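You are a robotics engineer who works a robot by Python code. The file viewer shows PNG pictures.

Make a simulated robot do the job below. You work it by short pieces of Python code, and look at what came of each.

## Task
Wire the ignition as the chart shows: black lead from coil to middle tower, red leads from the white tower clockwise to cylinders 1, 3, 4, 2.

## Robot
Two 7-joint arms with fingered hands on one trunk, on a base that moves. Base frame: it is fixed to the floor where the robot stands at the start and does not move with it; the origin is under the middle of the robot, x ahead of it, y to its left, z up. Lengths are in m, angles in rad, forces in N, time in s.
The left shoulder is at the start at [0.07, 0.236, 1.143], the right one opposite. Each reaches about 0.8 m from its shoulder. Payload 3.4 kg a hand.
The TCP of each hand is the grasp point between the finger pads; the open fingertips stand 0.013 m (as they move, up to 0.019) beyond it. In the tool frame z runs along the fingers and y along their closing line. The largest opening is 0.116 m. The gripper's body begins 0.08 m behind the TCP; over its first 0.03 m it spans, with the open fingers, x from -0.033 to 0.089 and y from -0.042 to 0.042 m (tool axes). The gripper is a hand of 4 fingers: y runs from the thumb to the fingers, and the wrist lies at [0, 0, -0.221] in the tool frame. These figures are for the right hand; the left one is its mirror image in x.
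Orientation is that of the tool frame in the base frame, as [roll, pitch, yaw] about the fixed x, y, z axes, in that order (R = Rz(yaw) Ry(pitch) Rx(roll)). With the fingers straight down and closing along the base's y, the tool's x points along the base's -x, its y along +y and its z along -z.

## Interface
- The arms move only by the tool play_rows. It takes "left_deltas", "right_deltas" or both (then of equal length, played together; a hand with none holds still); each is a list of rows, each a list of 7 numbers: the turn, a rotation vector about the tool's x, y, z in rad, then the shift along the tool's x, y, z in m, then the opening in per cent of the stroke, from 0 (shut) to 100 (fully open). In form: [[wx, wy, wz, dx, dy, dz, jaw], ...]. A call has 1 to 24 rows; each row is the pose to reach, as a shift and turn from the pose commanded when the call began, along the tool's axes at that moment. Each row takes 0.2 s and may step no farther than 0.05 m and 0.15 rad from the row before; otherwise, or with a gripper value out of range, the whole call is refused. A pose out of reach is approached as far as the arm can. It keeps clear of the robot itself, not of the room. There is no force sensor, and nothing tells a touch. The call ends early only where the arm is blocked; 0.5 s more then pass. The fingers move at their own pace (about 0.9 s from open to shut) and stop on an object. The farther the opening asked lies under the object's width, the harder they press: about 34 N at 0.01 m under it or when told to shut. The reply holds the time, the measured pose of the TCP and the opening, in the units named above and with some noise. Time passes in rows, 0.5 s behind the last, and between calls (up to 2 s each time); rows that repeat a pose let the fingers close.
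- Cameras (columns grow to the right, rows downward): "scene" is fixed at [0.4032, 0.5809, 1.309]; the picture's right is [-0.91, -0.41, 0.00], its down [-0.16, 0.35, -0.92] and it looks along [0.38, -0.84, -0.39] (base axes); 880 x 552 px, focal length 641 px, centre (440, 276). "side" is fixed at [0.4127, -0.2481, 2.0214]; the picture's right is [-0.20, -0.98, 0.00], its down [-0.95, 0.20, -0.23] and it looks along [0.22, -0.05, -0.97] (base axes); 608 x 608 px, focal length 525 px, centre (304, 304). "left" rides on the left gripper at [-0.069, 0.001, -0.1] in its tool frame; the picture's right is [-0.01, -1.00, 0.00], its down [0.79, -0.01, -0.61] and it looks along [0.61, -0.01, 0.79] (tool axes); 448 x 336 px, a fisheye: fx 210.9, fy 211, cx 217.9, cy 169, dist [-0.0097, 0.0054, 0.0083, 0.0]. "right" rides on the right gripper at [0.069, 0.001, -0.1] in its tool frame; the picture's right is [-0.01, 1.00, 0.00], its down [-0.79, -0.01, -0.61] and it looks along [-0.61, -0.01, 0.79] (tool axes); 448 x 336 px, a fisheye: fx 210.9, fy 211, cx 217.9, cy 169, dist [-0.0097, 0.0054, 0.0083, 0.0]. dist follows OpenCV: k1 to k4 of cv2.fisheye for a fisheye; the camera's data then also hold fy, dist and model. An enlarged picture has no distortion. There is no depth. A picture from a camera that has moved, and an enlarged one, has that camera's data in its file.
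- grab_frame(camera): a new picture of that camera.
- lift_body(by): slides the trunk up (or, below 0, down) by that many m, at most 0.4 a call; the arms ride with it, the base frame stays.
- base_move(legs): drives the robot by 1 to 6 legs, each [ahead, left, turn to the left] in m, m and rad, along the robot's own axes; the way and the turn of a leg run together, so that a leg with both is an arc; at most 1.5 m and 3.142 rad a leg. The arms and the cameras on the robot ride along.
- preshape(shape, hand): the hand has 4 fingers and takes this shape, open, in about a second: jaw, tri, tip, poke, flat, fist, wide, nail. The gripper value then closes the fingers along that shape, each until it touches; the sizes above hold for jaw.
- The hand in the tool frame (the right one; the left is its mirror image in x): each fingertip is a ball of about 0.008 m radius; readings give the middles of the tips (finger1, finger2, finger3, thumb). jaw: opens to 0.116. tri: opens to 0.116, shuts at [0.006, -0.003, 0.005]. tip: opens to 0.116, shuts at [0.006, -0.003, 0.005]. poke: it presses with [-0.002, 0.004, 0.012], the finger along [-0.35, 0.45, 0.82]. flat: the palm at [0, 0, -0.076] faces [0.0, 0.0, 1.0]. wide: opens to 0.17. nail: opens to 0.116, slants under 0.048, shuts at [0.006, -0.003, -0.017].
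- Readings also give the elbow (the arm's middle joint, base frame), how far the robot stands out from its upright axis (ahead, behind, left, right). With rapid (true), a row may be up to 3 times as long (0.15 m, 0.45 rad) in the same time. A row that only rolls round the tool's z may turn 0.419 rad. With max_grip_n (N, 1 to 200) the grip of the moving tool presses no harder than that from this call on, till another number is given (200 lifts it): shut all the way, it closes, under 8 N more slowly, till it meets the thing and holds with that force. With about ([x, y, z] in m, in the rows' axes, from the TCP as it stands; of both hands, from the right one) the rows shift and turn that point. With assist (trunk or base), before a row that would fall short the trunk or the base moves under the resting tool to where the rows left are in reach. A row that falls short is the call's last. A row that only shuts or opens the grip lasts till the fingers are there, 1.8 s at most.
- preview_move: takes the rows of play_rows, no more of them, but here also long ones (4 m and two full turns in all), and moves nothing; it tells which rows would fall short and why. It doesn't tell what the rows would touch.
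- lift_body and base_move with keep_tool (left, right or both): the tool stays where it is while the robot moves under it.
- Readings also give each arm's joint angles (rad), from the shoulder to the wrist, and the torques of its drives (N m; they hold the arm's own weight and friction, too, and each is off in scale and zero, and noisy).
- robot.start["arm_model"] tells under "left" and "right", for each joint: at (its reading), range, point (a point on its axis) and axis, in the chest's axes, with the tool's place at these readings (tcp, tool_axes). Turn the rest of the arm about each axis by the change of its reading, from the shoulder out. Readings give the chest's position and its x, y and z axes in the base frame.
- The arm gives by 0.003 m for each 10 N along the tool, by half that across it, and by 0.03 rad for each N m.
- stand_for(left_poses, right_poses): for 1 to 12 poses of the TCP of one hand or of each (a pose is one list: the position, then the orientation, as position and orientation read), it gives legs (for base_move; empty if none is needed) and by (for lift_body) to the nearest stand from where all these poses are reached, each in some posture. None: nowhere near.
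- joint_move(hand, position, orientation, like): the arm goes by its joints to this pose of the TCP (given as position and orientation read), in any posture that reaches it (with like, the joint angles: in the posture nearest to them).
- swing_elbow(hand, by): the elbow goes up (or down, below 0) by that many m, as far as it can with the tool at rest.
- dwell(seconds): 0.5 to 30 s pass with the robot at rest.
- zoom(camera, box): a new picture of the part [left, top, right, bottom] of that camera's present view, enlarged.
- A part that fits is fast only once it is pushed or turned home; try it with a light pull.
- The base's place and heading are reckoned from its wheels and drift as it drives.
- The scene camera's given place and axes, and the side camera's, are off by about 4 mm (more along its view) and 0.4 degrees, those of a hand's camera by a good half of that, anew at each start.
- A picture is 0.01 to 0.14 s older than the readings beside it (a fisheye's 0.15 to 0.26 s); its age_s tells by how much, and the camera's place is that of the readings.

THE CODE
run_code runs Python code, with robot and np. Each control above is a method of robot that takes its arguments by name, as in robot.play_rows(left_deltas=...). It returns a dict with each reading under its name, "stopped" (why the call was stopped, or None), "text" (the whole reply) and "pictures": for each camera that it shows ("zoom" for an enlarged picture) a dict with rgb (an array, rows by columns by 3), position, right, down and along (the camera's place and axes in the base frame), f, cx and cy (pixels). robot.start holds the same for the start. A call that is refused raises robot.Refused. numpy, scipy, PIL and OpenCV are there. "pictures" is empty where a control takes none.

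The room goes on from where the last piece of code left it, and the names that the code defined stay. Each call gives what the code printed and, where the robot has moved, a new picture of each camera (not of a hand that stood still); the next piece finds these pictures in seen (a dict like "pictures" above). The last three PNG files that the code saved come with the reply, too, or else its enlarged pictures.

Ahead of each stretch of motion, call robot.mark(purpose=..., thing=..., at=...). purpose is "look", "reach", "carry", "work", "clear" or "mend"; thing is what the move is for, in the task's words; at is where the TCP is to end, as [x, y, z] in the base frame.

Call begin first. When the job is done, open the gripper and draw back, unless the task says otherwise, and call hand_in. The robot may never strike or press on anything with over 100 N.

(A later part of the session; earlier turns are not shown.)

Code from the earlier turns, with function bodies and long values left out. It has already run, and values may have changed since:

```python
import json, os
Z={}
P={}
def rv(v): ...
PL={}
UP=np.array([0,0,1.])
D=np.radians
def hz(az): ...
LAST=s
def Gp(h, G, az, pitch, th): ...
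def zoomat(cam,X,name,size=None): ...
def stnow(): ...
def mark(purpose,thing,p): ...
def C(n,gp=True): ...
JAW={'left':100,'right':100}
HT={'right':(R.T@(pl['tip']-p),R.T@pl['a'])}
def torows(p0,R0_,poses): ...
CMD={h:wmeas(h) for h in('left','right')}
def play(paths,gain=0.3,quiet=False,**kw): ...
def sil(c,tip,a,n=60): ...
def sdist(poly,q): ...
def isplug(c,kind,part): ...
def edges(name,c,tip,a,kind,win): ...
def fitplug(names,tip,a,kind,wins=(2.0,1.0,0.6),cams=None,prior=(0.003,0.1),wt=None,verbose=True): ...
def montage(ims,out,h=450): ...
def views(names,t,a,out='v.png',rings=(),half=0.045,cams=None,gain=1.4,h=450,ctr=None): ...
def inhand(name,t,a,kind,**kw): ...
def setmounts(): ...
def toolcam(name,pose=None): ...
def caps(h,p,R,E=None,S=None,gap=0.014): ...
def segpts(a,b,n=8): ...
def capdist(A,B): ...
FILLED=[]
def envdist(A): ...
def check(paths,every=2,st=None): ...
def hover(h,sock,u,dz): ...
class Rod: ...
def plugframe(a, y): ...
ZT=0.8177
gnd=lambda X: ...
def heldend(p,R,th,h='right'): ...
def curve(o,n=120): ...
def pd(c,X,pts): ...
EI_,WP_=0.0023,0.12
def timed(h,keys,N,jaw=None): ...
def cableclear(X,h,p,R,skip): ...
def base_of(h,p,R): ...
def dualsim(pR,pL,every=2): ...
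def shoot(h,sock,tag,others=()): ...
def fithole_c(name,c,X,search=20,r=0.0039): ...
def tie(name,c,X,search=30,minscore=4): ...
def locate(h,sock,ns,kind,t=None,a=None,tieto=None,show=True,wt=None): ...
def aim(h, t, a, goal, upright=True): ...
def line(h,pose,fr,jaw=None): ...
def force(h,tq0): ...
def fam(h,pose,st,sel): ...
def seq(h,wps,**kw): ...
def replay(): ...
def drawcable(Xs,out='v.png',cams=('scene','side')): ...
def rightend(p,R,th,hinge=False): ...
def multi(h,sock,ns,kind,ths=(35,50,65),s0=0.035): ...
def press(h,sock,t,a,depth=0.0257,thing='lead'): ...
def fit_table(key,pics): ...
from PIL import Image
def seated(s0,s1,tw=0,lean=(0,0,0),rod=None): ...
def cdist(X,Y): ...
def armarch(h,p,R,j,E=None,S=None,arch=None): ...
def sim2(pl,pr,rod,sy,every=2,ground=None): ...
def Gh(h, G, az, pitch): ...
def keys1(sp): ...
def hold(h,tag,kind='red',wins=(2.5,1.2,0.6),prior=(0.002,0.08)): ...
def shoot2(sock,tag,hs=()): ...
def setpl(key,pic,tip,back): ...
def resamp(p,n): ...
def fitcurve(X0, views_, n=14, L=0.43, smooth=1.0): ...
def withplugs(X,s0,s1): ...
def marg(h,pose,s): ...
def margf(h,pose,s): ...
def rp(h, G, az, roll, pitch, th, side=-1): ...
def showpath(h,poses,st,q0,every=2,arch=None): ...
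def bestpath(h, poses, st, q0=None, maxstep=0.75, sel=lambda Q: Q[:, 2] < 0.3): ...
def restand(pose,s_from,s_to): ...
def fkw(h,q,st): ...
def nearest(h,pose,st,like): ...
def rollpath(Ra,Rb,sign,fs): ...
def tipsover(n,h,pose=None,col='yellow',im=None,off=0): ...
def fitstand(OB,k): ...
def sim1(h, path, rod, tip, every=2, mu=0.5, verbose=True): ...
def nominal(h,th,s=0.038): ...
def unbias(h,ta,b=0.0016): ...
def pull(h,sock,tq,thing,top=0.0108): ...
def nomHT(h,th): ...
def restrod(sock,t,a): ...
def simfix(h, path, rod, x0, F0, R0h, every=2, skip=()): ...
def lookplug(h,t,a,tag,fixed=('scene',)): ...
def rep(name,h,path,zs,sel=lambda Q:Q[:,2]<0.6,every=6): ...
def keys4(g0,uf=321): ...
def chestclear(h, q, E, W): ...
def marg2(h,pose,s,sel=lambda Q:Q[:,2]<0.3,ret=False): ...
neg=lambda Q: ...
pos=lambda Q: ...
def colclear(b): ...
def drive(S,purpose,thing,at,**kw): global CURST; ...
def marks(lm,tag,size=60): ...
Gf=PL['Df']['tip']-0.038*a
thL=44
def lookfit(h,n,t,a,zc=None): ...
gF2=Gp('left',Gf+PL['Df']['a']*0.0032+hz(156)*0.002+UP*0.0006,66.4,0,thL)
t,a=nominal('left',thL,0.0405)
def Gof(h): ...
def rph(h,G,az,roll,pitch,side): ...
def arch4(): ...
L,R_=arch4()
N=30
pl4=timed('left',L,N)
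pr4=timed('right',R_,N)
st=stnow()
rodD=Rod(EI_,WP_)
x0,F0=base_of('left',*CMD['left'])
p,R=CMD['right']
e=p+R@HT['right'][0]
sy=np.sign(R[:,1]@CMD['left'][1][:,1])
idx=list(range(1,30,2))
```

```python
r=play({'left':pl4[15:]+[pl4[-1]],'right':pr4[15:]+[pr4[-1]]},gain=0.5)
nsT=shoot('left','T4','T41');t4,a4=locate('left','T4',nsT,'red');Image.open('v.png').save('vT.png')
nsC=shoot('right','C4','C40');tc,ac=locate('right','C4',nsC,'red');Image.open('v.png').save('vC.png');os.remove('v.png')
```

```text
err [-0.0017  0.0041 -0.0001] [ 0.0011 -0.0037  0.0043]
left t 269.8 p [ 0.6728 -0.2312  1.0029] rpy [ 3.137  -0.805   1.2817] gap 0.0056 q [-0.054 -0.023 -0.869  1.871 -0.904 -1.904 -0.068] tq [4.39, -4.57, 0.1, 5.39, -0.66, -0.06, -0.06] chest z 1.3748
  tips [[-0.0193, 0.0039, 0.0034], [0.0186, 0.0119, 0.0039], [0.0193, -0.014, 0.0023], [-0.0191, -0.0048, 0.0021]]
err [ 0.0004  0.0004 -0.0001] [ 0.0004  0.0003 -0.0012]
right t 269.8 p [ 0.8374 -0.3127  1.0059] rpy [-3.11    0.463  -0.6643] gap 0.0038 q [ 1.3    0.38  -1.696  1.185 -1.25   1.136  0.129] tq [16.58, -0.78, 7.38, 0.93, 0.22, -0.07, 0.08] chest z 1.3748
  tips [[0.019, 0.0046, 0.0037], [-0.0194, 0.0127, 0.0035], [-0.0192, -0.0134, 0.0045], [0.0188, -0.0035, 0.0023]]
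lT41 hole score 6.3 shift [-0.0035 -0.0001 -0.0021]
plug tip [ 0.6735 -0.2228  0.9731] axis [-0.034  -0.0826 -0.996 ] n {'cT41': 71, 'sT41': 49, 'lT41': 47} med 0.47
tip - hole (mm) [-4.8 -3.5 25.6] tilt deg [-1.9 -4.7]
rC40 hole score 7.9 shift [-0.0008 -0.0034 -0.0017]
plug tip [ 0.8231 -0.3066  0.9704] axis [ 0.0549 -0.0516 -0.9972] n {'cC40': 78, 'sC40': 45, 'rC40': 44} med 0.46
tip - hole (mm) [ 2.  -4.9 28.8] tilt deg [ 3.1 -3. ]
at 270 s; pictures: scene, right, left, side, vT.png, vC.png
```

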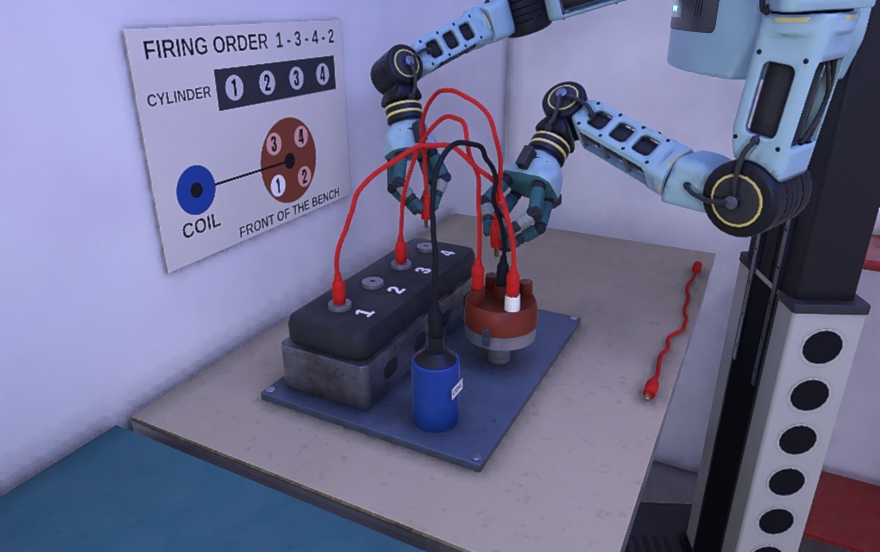

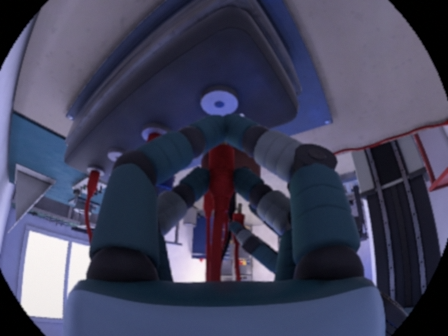

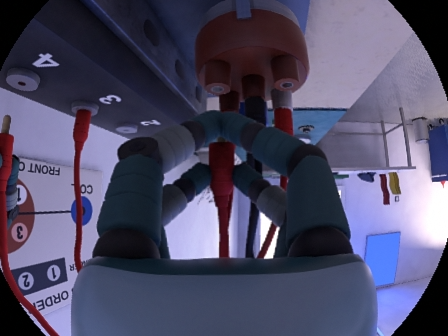

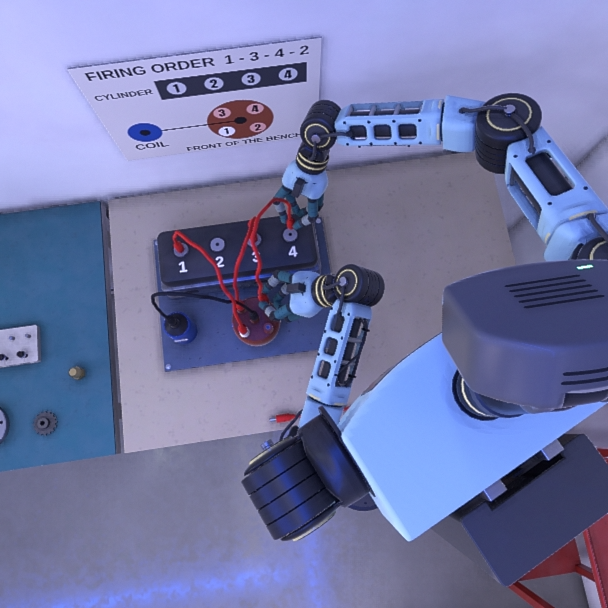

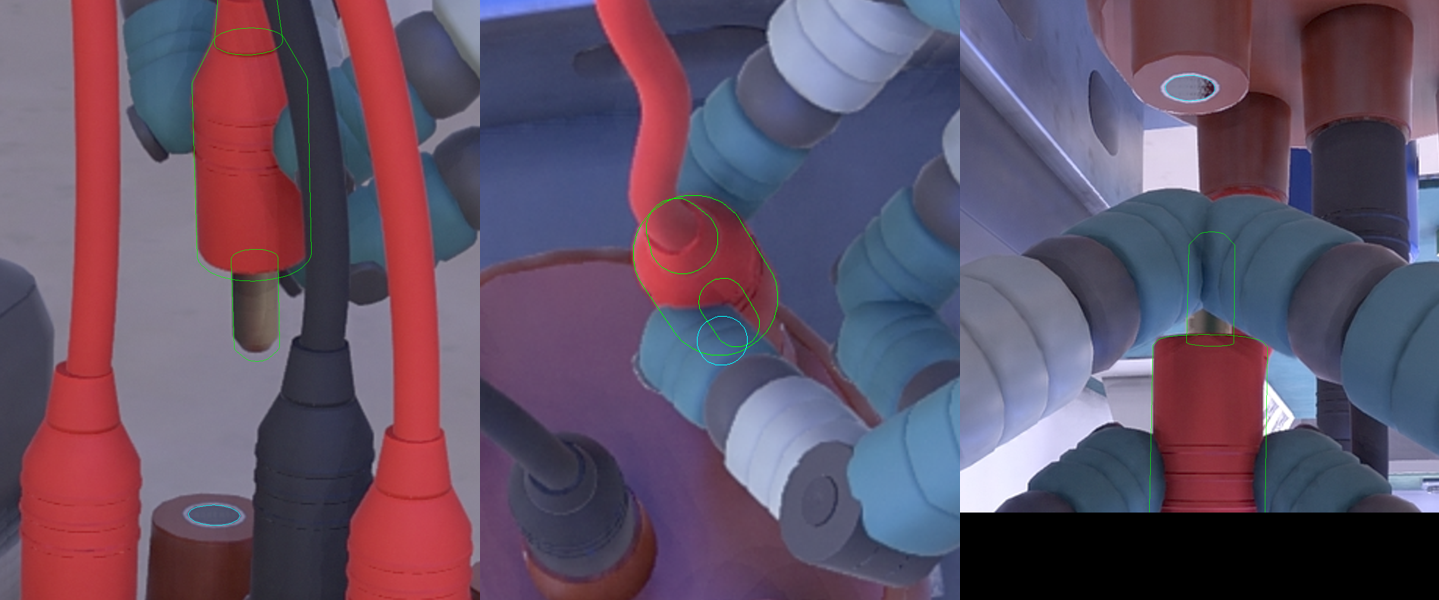

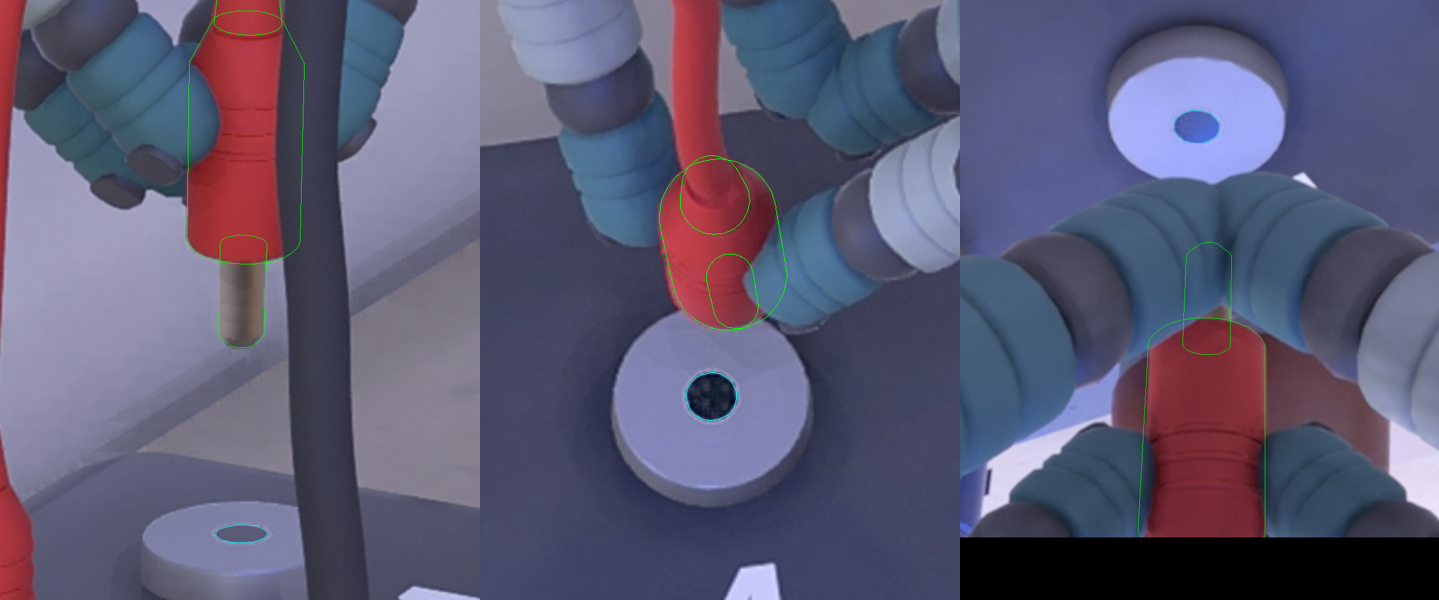

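```python
gT=aim('left',t4,a4,P['T4']+UP*0.003);gC=aim('right',tc,ac,P['C4']+UP*0.003)
print(envdist(caps('left',gT[0]-UP*0.02,gT[1])),envdist(caps('right',gC[0]-UP*0.02,gC[1])))
fr=[.3,.7,1,1];pa={'left':line('left',gT,fr),'right':line('right',gC,fr)}
txt=robot.preview_move(**{h+'_deltas':torows(*CMD[h],v+[(v[-1][0]-UP*0.029,v[-1][1],0)]) for h,v in pa.items()})['text'];print(txt[:300])
if 'every row is in reach' in txt:
    mark('carry','red lead for cylinder 4',gT[0]);r=play(pa,gain=0)
    nsT=shoot2('T4','T42');t4,a4=locate('left','T4',nsT,'red');Image.open('v.png').save('vT.png')
    nsC=shoot2('C4','C41');tc,ac=locate('right','C4',nsC,'red');Image.open('v.png').save('vC.png');os.remove('v.png')
```

```text
(0.0023, 'tip', 'T4') (0.0004, 'tip', 'cover')
every row is in reach
left fingertips at the last pose, as now bent (base frame): [[0.679, -0.247, 0.933], [0.693, -0.226, 0.963], [0.667, -0.22, 0.963], [0.67, -0.246, 0.935]]
right fingertips at the last pose, as now bent (base frame): [[0.847, -0.327, 0.937], [0.816, -0.313, 0.957], [0.832, -0.29
err [-0.0005  0.0008  0.001 ] [-0.0019  0.0003 -0.005 ]
left t 270.9 p [ 0.6769 -0.2313  0.9804] rpy [ 3.125  -0.891   1.2837] gap 0.0056 q [-0.11  -0.07  -0.841  1.744 -1.037 -1.782 -0.01 ] tq [3.94, -6.01, -0.76, 5.24, -0.8, 0.02, -0.05] chest z 1.375
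  tips [[-0.0193, 0.0039, 0.0034], [0.0186, 0.0119, 0.0039], [0.0193, -0.014, 0.0023], [-0.0191, -0.0048, 0.0021]]
err [-0.     -0.0011  0.0004] [ 0.0003 -0.0013 -0.0009]
right t 270.9 p [ 0.837  -0.3109  0.9794] rpy [-3.101   0.537  -0.6603] gap 0.0038 q [ 1.215  0.34  -1.663  1.049 -1.196  1.127 -0.007] tq [17.07, -0.29, 6.5, 1.16, 0.28, -0.03, 0.08] chest z 1.375
  tips [[0.019, 0.0046, 0.0037], [-0.0194, 0.0127, 0.0035], [-0.0192, -0.0134, 0.0045], [0.0188, -0.0035, 0.0023]]
plug tip [ 0.6794 -0.2205  0.9526] axis [ 0.0034 -0.0118 -0.9999] n {'cT42': 124, 'sT42': 46} med 0.42
tip - hole (mm) [ 1.1 -1.3  5. ] tilt deg [ 0.2 -0.7]
plug tip [ 0.8221 -0.3016  0.9449] axis [-0.002   0.0184 -0.9998] n {'cC41': 110, 'sC41': 46} med 0.4
tip - hole (mm) [1.  0.1 3.2] tilt deg [-0.1  1.1]
at 271 s; pictures: scene, right, left, side, vT.png, vC.png
```

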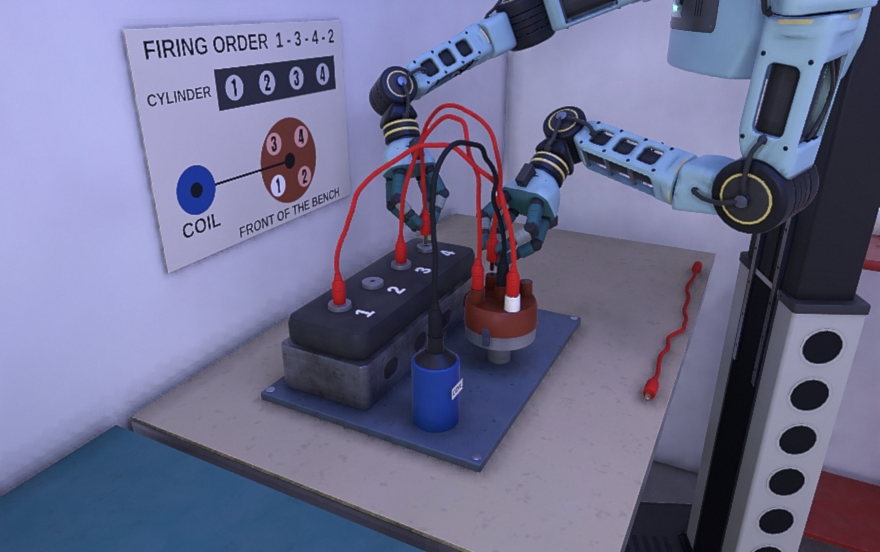

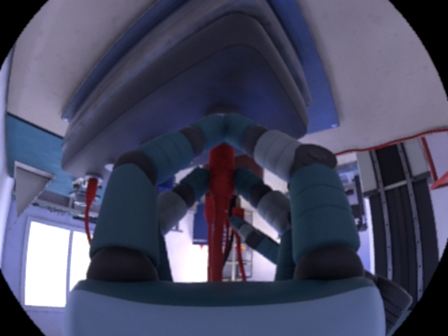

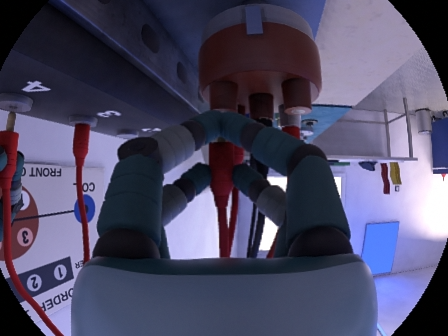

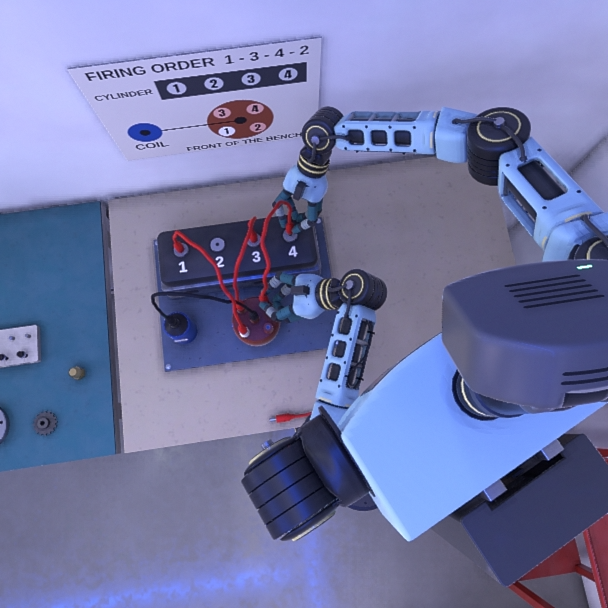

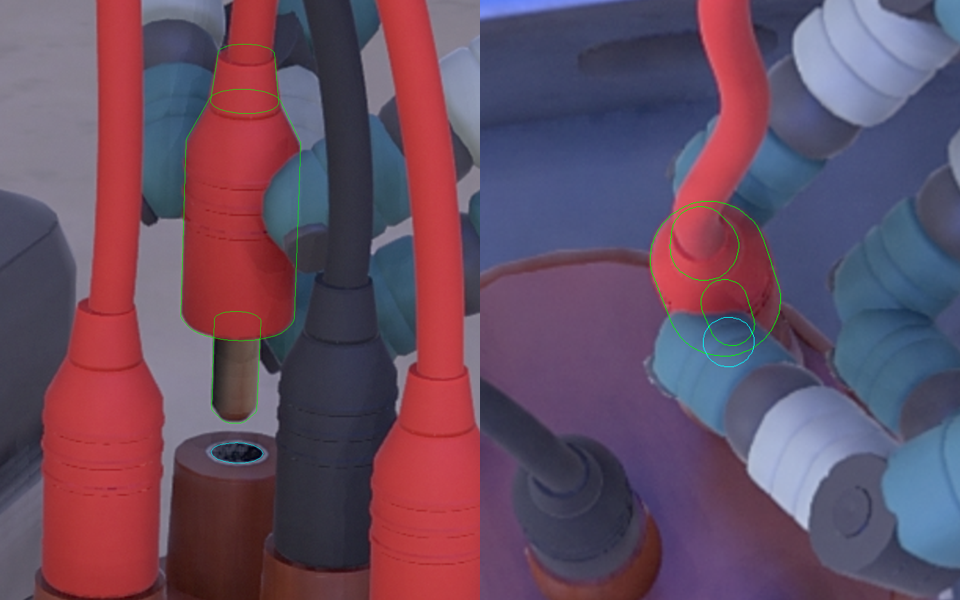

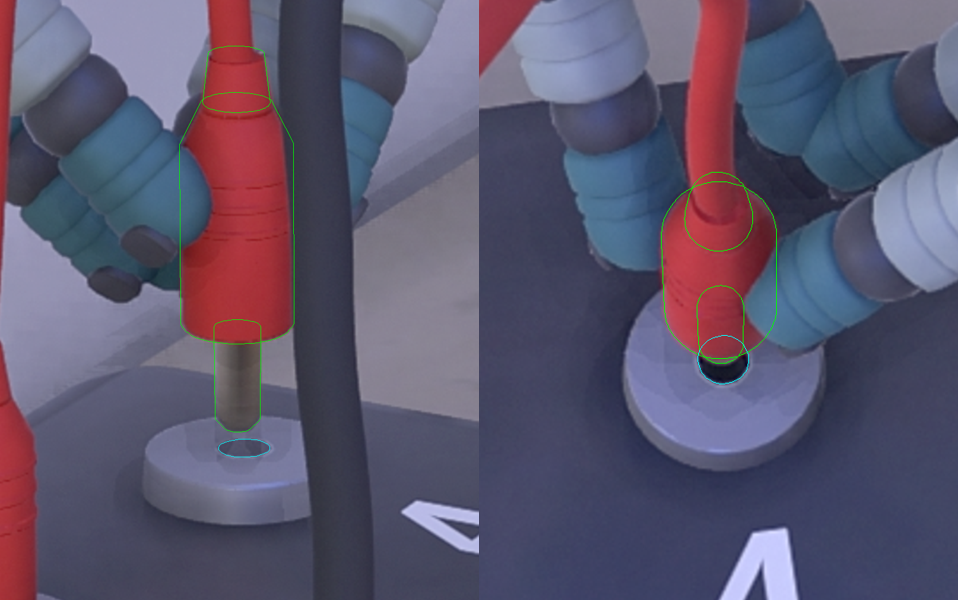

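```python
def press(h,sock,t,a,depth=0.0257,thing='lead',upright=False):
    g=aim(h,t,a,np.r_[P[sock][:2],t[2]],upright=upright);z0=t[2]-P[sock][2];p,R=g
    zs=[max(0.0005,z0-0.002),z0+0.001,z0+0.005,z0+0.0095,z0+0.014,z0+0.0185,z0+0.0225,z0+depth,z0+depth]
    mark('work',thing,p-UP*(z0+0.016));tq=np.array(LAST[h+'_joint torques'])
    r=play({h:[(p-UP*z,R,JAW[h]) for z in zs]},gain=0);print('force on hand',force(h,tq));return tq
tqL=press('left','T4',t4,a4,thing='red lead into the third tower clockwise')
nsT=shoot2('T4','T43');t_,a_=locate('left','T4',nsT,'red',t=P['T4']-UP*0.016,a=-UP);Image.open('v.png').save('vT.png')
nsC=shoot2('C4','C42');tc,ac=locate('right','C4',nsC,'red',t=tc,a=ac);Image.open('v.png').save('vC.png');os.remove('v.png')
```

```text
err [-0.0006 -0.0006  0.008 ] [ 0.0143 -0.0121 -0.0024]
left t 272.9 p [ 0.6757 -0.2315  0.9566] rpy [ 3.113  -0.91    1.2957] gap 0.0057 q [-0.11  -0.07  -0.834  1.656 -1.037 -1.73   0.066] tq [-3.98, -4.11, -1.04, -2.84, 4.75, 0.21, 0.01] chest z 1.3752
  tips [[-0.0193, 0.0039, 0.0034], [0.019, 0.0118, 0.004], [0.0193, -0.014, 0.0023], [-0.0191, -0.0048, 0.0021]]
force on hand [-0.8139  3.9747 28.8299]
plug tip [ 0.6782 -0.2191  0.9308] axis [ 0.0091  0.0203 -0.9998] n {'cT43': 70, 'sT43': 45} med 0.13
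tip - hole (mm) [ -0.1   0.2 -16.7] tilt deg [0.5 1.2]
plug tip [ 0.8209 -0.3021  0.9452] axis [ 0.0048  0.0177 -0.9998] n {'cC42': 84, 'sC42': 46} med 0.24
tip - hole (mm) [-0.1 -0.4  3.6] tilt deg [0.3 1. ]
at 273 s; pictures: scene, left, side, vT.png, vC.png
```

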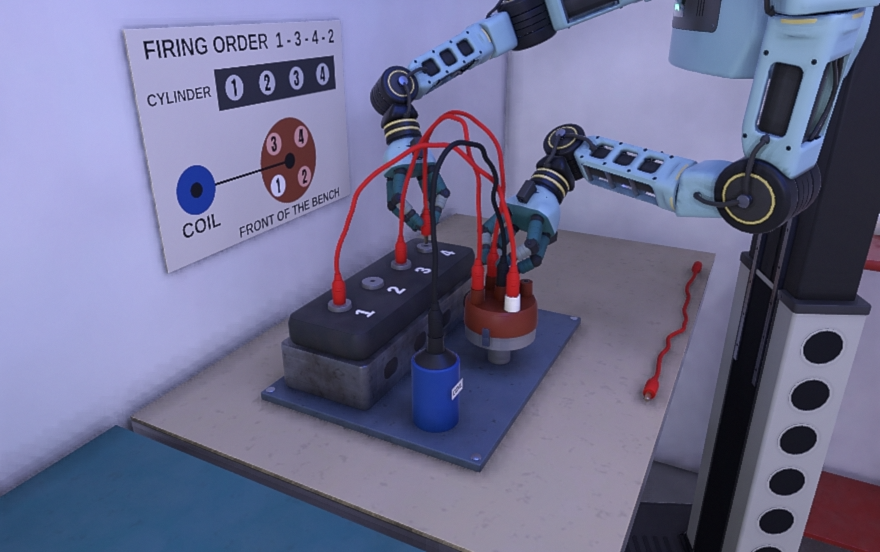

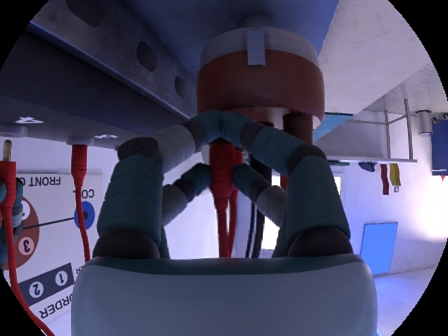

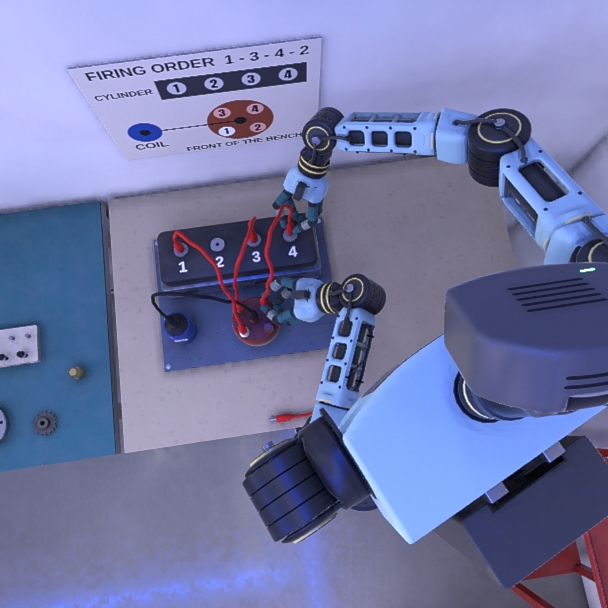

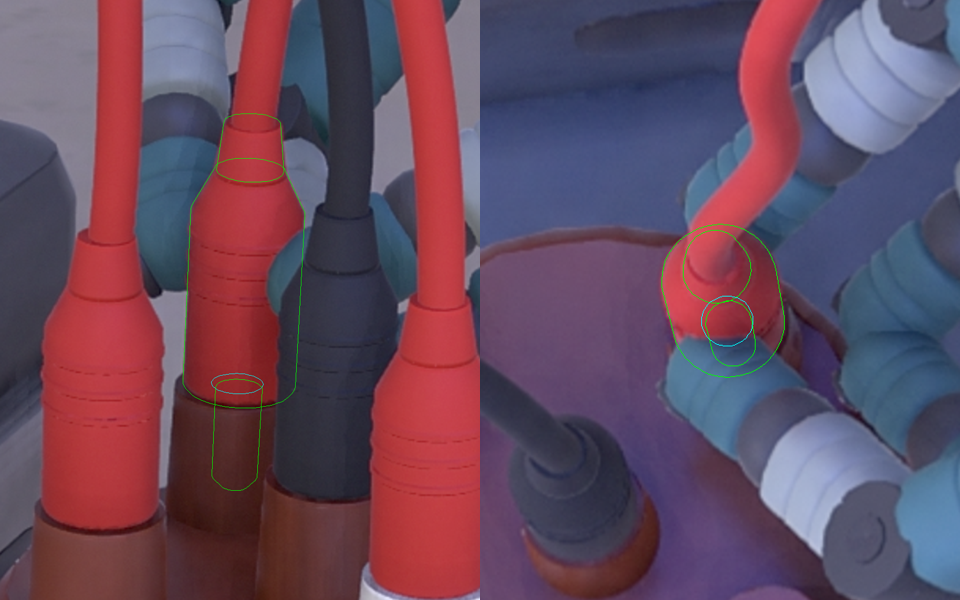

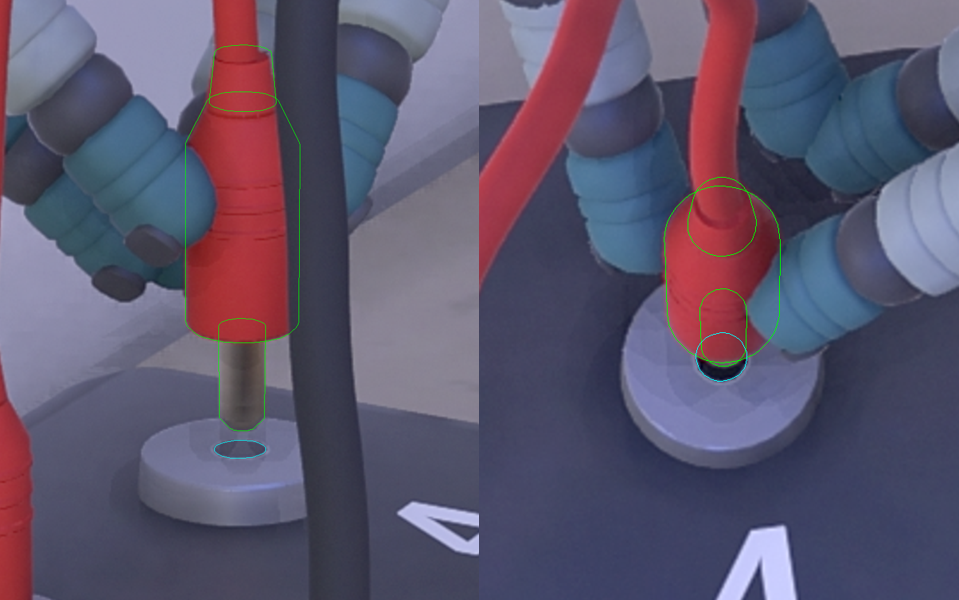

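```python
FILLED.append('T4')
tqR=press('right','C4',tc,ac,thing='red lead into cylinder 4',upright=True)
nsC=shoot2('C4','C43');t_,a_=locate('right','C4',nsC,'red',t=P['C4']-UP*0.016,a=-UP)
zoomat('left',P['C4']+UP*0.01,'lC43',50)
```

```text
err [-0.0015 -0.0014  0.0107] [ 0.0059  0.0008 -0.0038]
right t 275.0 p [ 0.8358 -0.3102  0.9605] rpy [-3.117   0.535  -0.6713] gap 0.004 q [ 1.176  0.271 -1.66   0.918 -1.185  1.141 -0.068] tq [5.31, 1.19, -2.67, -1.08, -1.75, -0.77, -0.07] chest z 1.3748
  tips [[0.0183, 0.0052, 0.0025], [-0.0197, 0.0116, 0.0031], [-0.0193, -0.0131, 0.0043], [0.0198, -0.0044, 0.0022]]
force on hand [ 0.1061 -0.8003 28.6542]
plug tip [ 0.8214 -0.3019  0.9269] axis [ 0.0087 -0.0115 -0.9999] n {'cC43': 71, 'sC43': 44} med 0.4
tip - hole (mm) [  0.4  -0.3 -14.8] tilt deg [ 0.5 -0.7]
at 275 s; pictures: scene, right, side, v.png, lC43.png
```

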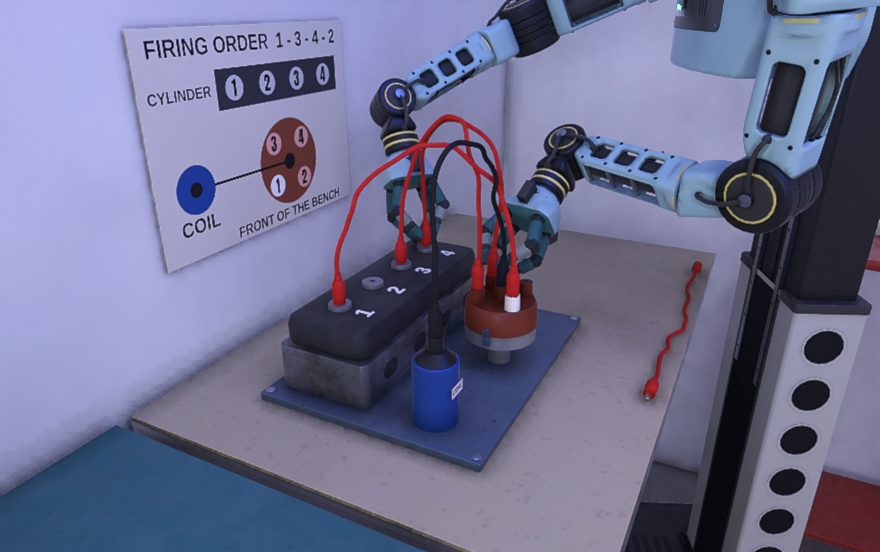

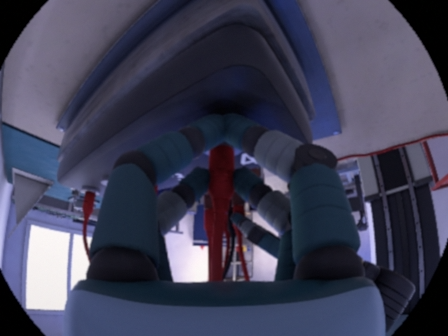

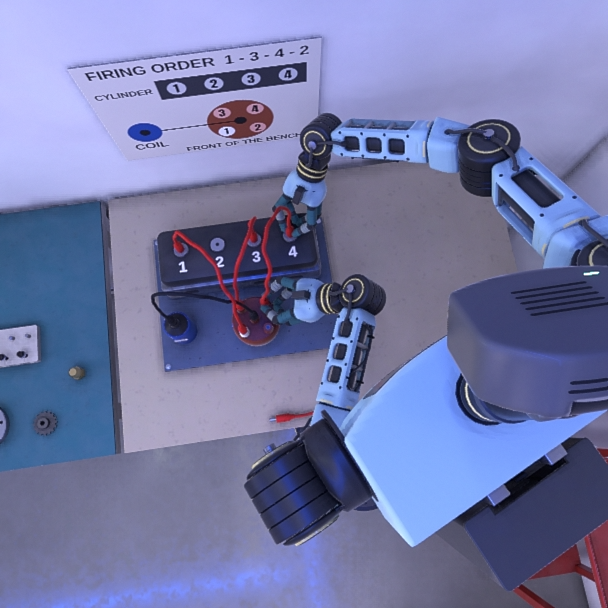

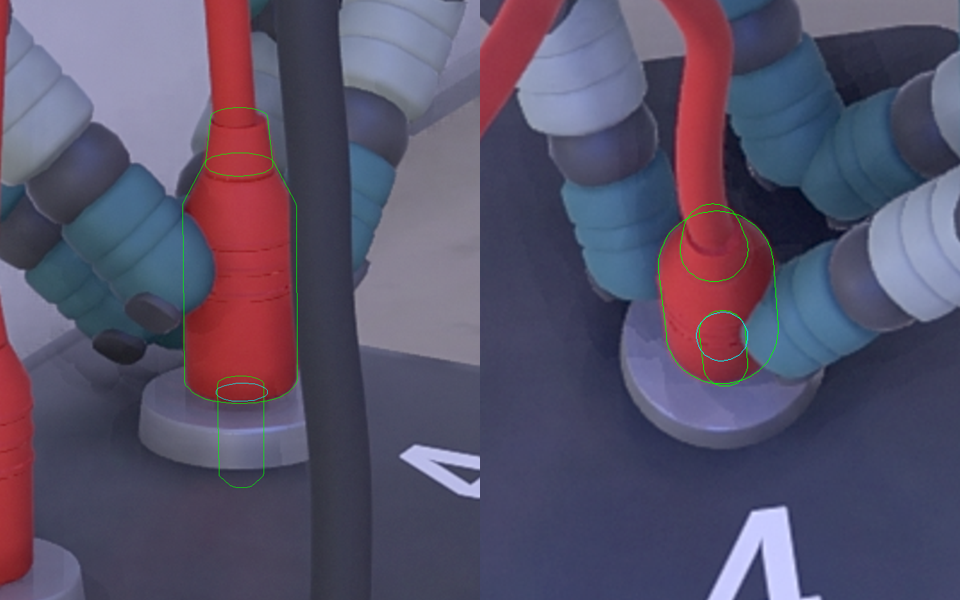

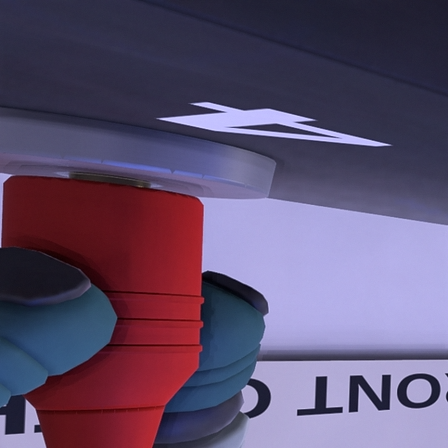

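```python
ims=[]
for s in('C4','C3','C1'):
    n='lg'+s;zoomat('left',P[s]+UP*0.004,n,36);os.remove(n+'.png');ims.append(Image.fromarray(Z[n]['rgb']).point(lambda v:min(255,int(v*1.6))).rotate(180))
montage(ims,'v.png',600);print(C('lgC3')['position'])
```

```text
[ 0.6428 -0.3498  0.9653]
at 275 s; pictures: v.png
```

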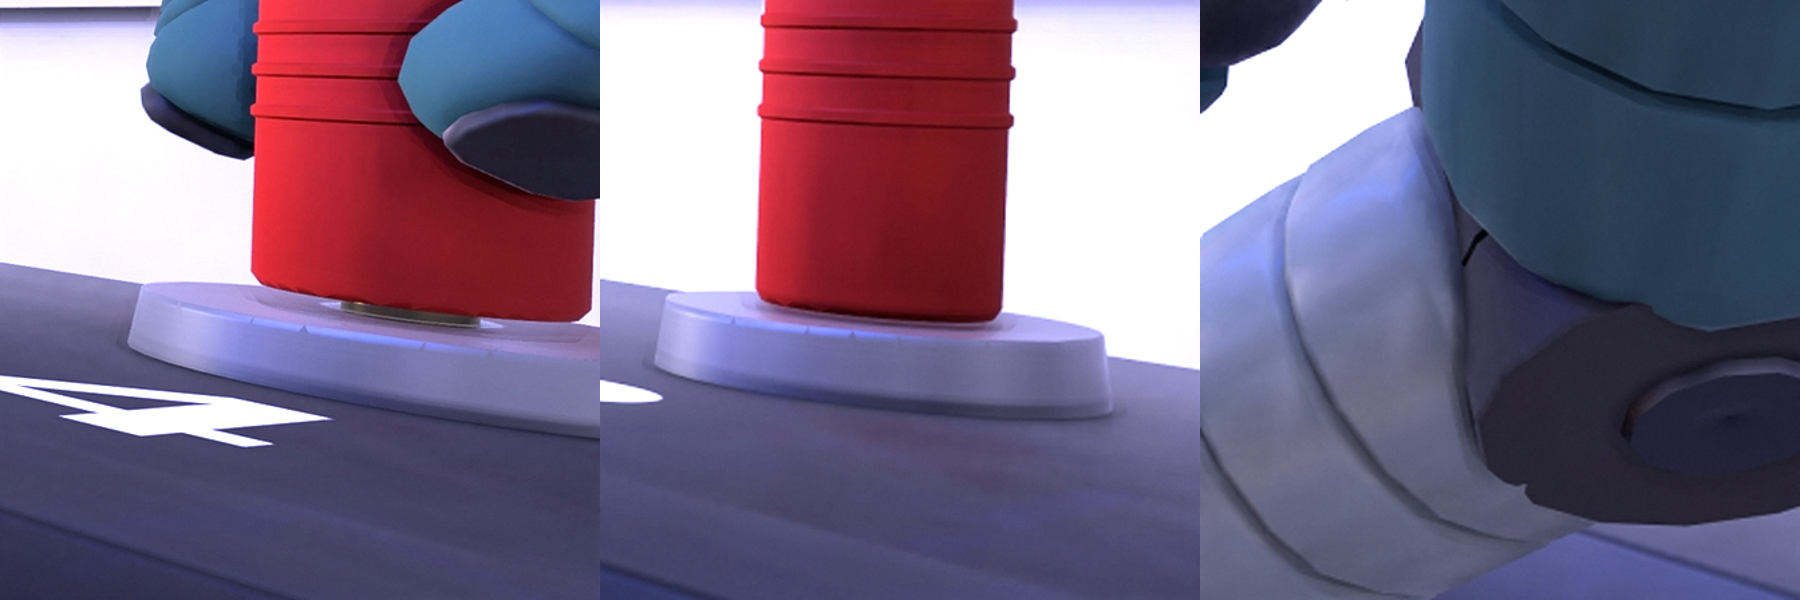

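```python
def tiphand(h,u,deg,dz=0):
    p,R=CMD[h];sg=1 if h=='right' else -1;T=np.array(LAST[h+'_fingertips']);G=p+R@T[T[:,0]*sg<0].mean(0);dR=rv(np.cross(hz(u),UP)*D(deg));return G+dR@(p-G)+UP*dz,dR@R
pth=[(*tiphand('right',322,3,0.003),0),(*tiphand('right',322,7,0.003),0),(*tiphand('right',322,7,0),0),(*tiphand('right',322,7,-0.0005),0),(*tiphand('right',322,7,-0.0005),0)]
mark('work','red lead into cylinder 4',pth[-1][0]+UP*0.009);r=play({'right':pth},gain=0);print(force('right',tqR))
nsC=shoot2('C4','C44');t_,a_=locate('right','C4',nsC,'red',t=P['C4']-UP*0.016,a=-UP)
zoomat('left',P['C4']+UP*0.004,'lgC4',36);Image.fromarray(Z['lgC4']['rgb']).point(lambda v:min(255,int(v*1.6))).rotate(180).save('lgC4.png')
```

```text
err [-0.0018 -0.0009  0.0092] [ 0.0145  0.0095 -0.0051]
right t 276.0 p [ 0.836  -0.3101  0.9608] rpy [-3.115   0.425  -0.6723] gap 0.0041 q [ 1.227  0.283 -1.728  1.025 -1.279  1.093  0.072] tq [8.01, 0.59, 0.02, -1.13, -1.16, -0.11, -0.02] chest z 1.3746
  tips [[0.0183, 0.0052, 0.0025], [-0.0197, 0.0116, 0.0031], [-0.0193, -0.0131, 0.0043], [0.0198, -0.0044, 0.0022]]
[-1.3232 -0.8125 22.844 ]
plug tip [ 0.8214 -0.3021  0.9253] axis [ 0.0141 -0.0271 -0.9995] n {'cC44': 72, 'sC44': 43} med 0.44
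tip - hole (mm) [  0.3  -0.4 -16.3] tilt deg [ 0.8 -1.6]
at 276 s; pictures: scene, right, side, v.png, lgC4.png
```

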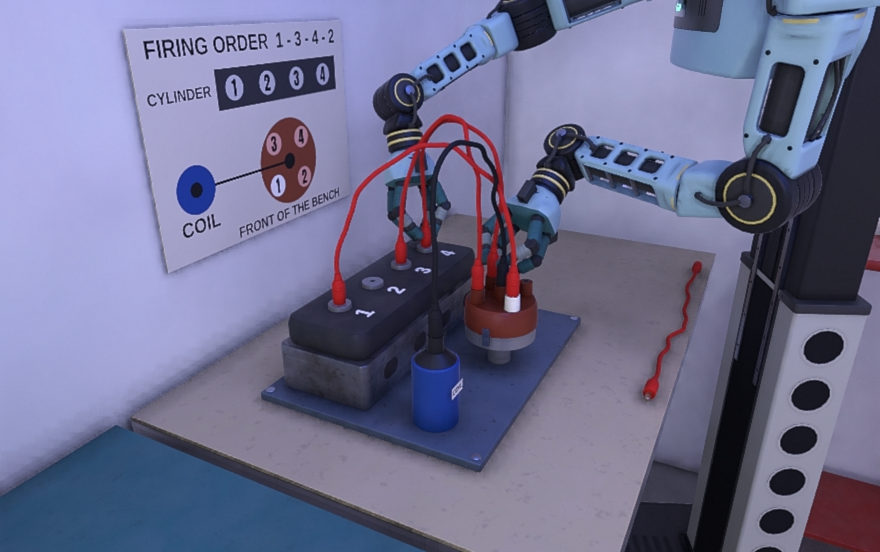

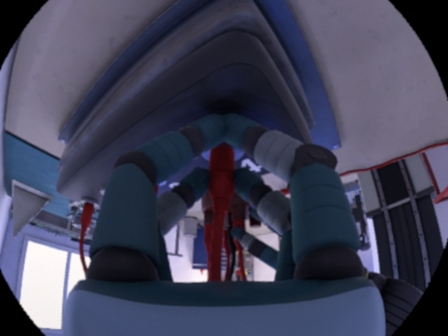

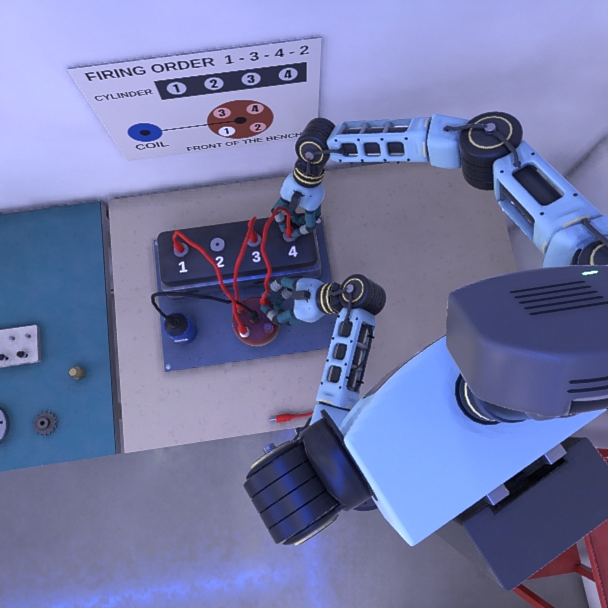

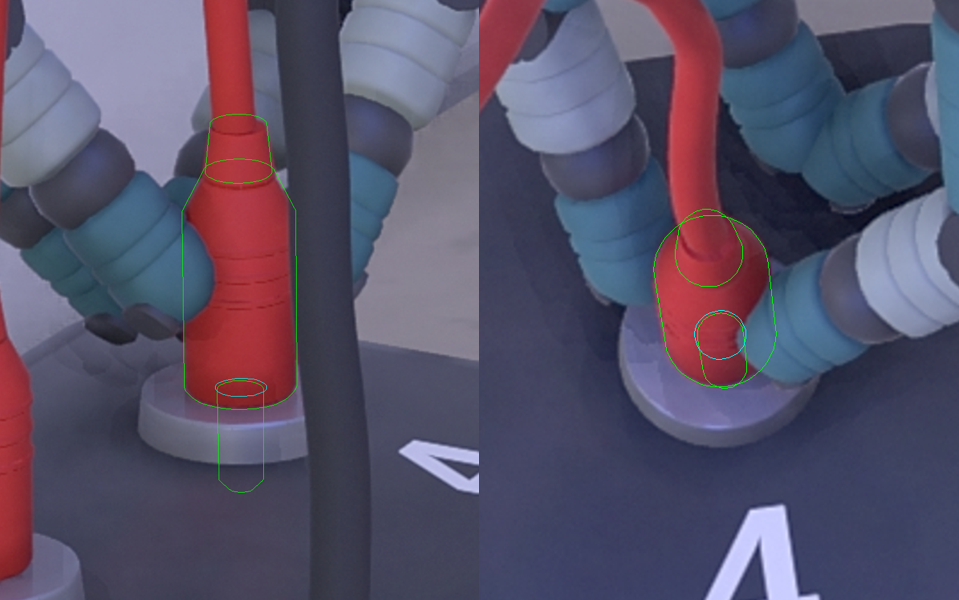

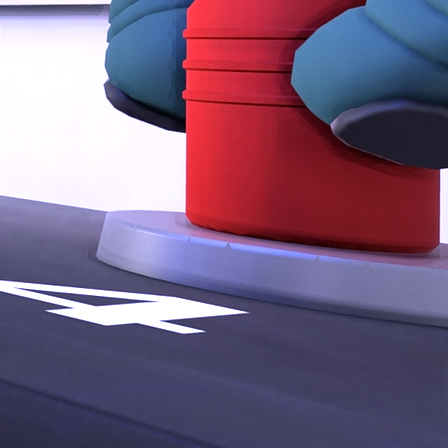

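```python
import inspect
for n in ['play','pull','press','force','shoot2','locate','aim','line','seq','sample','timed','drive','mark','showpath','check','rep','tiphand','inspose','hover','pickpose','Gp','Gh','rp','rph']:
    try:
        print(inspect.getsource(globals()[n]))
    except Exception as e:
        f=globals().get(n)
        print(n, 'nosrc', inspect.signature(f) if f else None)
print(FILLED, JAW, CMD)
```

```text
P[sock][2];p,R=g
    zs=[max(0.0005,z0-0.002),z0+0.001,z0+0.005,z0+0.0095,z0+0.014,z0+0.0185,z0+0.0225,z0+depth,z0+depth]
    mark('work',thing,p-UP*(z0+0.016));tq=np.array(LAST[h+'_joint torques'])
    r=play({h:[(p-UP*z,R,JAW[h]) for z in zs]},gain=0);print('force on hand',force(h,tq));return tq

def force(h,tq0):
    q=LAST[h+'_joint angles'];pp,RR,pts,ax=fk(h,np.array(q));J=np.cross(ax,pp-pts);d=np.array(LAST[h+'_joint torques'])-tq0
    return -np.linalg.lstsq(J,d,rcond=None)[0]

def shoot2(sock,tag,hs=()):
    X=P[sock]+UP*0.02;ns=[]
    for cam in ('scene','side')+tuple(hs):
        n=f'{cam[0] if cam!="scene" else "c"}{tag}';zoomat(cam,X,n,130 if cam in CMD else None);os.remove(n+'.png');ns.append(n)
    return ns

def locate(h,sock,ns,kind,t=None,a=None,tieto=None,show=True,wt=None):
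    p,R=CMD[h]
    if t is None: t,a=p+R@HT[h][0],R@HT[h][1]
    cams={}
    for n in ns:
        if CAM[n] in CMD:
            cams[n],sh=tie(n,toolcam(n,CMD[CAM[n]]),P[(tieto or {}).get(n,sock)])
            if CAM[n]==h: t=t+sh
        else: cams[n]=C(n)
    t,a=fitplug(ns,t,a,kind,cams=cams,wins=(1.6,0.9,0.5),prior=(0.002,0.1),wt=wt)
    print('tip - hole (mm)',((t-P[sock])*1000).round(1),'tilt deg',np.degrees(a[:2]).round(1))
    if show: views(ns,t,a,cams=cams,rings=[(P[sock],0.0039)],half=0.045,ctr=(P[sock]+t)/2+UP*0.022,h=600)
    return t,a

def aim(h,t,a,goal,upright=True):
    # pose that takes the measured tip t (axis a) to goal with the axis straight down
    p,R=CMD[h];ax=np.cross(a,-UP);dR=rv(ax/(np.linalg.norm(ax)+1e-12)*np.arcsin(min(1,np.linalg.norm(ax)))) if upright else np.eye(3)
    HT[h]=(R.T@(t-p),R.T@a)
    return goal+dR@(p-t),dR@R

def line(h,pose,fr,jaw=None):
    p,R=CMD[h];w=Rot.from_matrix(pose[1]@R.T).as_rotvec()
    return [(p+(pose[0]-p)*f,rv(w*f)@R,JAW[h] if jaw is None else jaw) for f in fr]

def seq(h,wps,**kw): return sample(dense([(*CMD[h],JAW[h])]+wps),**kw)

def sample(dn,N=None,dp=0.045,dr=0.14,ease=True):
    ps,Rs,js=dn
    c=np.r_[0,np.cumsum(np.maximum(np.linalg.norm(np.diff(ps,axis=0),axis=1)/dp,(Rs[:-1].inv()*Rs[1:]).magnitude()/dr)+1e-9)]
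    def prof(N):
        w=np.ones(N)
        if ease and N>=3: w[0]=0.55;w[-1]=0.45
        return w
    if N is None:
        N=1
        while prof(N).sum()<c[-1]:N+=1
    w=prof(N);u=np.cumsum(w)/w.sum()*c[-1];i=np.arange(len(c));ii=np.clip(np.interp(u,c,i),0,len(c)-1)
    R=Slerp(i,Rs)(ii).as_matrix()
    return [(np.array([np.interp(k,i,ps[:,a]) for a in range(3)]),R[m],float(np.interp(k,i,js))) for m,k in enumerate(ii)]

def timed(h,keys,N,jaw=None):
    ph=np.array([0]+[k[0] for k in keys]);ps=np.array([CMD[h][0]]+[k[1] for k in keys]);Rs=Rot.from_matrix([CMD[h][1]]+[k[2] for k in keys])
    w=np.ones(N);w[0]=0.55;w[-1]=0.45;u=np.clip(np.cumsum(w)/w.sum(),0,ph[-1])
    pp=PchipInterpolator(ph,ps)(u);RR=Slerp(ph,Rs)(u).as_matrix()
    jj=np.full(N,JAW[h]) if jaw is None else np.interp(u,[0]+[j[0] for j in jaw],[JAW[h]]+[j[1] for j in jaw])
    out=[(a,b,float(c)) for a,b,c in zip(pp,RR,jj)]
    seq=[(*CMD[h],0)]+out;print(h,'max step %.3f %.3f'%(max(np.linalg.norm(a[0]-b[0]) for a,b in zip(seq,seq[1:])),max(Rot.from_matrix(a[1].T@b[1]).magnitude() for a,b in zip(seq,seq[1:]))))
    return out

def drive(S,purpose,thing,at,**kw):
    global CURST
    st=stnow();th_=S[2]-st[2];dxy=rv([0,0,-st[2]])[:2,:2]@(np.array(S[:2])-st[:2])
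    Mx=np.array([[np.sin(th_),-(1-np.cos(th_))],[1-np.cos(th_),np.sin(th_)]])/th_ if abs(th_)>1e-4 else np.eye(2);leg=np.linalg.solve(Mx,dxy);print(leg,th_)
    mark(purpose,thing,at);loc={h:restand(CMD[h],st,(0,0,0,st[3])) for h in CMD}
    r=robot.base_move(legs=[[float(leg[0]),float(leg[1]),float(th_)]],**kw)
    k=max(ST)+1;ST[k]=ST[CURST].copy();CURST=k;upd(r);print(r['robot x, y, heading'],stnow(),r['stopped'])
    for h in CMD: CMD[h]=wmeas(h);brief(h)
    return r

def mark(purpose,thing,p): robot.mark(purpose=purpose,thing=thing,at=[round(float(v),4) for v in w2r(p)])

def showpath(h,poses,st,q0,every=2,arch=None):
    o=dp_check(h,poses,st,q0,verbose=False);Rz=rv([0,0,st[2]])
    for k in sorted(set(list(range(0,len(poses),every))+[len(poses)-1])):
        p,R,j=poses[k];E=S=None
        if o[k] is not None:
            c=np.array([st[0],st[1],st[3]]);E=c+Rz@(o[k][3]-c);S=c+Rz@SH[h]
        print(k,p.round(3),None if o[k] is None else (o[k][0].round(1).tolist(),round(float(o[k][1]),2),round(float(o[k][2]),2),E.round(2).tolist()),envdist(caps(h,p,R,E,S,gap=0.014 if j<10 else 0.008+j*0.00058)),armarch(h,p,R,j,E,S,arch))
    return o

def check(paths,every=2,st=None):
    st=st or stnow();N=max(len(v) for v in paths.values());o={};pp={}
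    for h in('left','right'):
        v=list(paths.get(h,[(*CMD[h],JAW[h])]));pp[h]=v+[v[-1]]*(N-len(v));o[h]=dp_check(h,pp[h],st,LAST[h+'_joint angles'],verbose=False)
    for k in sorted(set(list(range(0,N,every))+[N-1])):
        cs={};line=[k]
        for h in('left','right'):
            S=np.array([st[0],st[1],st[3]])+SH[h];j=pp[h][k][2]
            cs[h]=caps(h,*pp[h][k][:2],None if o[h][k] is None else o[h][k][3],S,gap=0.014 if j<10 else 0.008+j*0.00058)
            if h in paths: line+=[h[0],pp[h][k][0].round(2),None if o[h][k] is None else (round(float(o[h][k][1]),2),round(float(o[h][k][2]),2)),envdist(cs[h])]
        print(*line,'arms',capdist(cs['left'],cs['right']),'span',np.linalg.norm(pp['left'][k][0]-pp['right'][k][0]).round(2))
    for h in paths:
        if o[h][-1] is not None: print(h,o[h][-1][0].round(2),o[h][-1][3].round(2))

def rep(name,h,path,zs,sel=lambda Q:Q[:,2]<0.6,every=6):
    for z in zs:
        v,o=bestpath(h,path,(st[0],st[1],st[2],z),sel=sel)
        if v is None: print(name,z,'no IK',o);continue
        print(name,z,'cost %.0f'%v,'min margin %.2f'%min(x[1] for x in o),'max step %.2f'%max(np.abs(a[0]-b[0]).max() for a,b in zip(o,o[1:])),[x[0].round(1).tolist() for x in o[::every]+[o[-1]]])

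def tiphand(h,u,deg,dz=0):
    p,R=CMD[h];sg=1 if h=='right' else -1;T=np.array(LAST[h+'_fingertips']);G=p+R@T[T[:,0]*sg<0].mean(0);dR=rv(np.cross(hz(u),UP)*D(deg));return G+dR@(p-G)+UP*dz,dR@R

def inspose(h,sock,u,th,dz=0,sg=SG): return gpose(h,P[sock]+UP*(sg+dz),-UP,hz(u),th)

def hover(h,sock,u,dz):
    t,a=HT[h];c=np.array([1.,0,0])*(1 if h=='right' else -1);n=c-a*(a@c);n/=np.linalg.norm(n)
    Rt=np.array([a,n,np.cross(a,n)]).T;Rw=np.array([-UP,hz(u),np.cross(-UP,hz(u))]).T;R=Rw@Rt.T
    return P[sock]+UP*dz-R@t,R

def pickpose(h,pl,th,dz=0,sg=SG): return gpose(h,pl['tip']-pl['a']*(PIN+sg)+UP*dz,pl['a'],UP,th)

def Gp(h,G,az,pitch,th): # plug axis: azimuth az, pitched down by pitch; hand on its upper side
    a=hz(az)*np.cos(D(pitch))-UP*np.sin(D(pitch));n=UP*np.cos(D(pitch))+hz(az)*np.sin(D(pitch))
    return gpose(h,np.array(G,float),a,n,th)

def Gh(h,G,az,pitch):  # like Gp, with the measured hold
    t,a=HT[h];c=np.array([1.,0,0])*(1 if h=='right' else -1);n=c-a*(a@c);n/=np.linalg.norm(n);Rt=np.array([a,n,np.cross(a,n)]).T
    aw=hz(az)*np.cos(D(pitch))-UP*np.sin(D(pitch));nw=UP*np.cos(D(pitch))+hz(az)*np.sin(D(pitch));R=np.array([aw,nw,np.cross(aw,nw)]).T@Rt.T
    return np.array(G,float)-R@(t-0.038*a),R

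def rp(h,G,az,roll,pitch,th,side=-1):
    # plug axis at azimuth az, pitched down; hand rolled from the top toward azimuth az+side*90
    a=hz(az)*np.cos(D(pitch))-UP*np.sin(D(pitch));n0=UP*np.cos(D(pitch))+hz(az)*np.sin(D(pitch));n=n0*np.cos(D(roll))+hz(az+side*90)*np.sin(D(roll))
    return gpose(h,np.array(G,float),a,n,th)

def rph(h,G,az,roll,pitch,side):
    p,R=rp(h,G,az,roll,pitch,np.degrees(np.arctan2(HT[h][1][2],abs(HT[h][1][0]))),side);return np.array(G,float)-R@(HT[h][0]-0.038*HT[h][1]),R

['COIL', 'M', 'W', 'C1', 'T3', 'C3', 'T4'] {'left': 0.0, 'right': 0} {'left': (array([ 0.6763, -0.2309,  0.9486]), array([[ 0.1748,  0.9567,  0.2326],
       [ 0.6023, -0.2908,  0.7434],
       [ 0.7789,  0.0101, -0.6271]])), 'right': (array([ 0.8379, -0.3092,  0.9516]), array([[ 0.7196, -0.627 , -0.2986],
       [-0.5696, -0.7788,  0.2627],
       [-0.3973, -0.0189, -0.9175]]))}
at 276 s; pictures: none, as the robot has not moved
```

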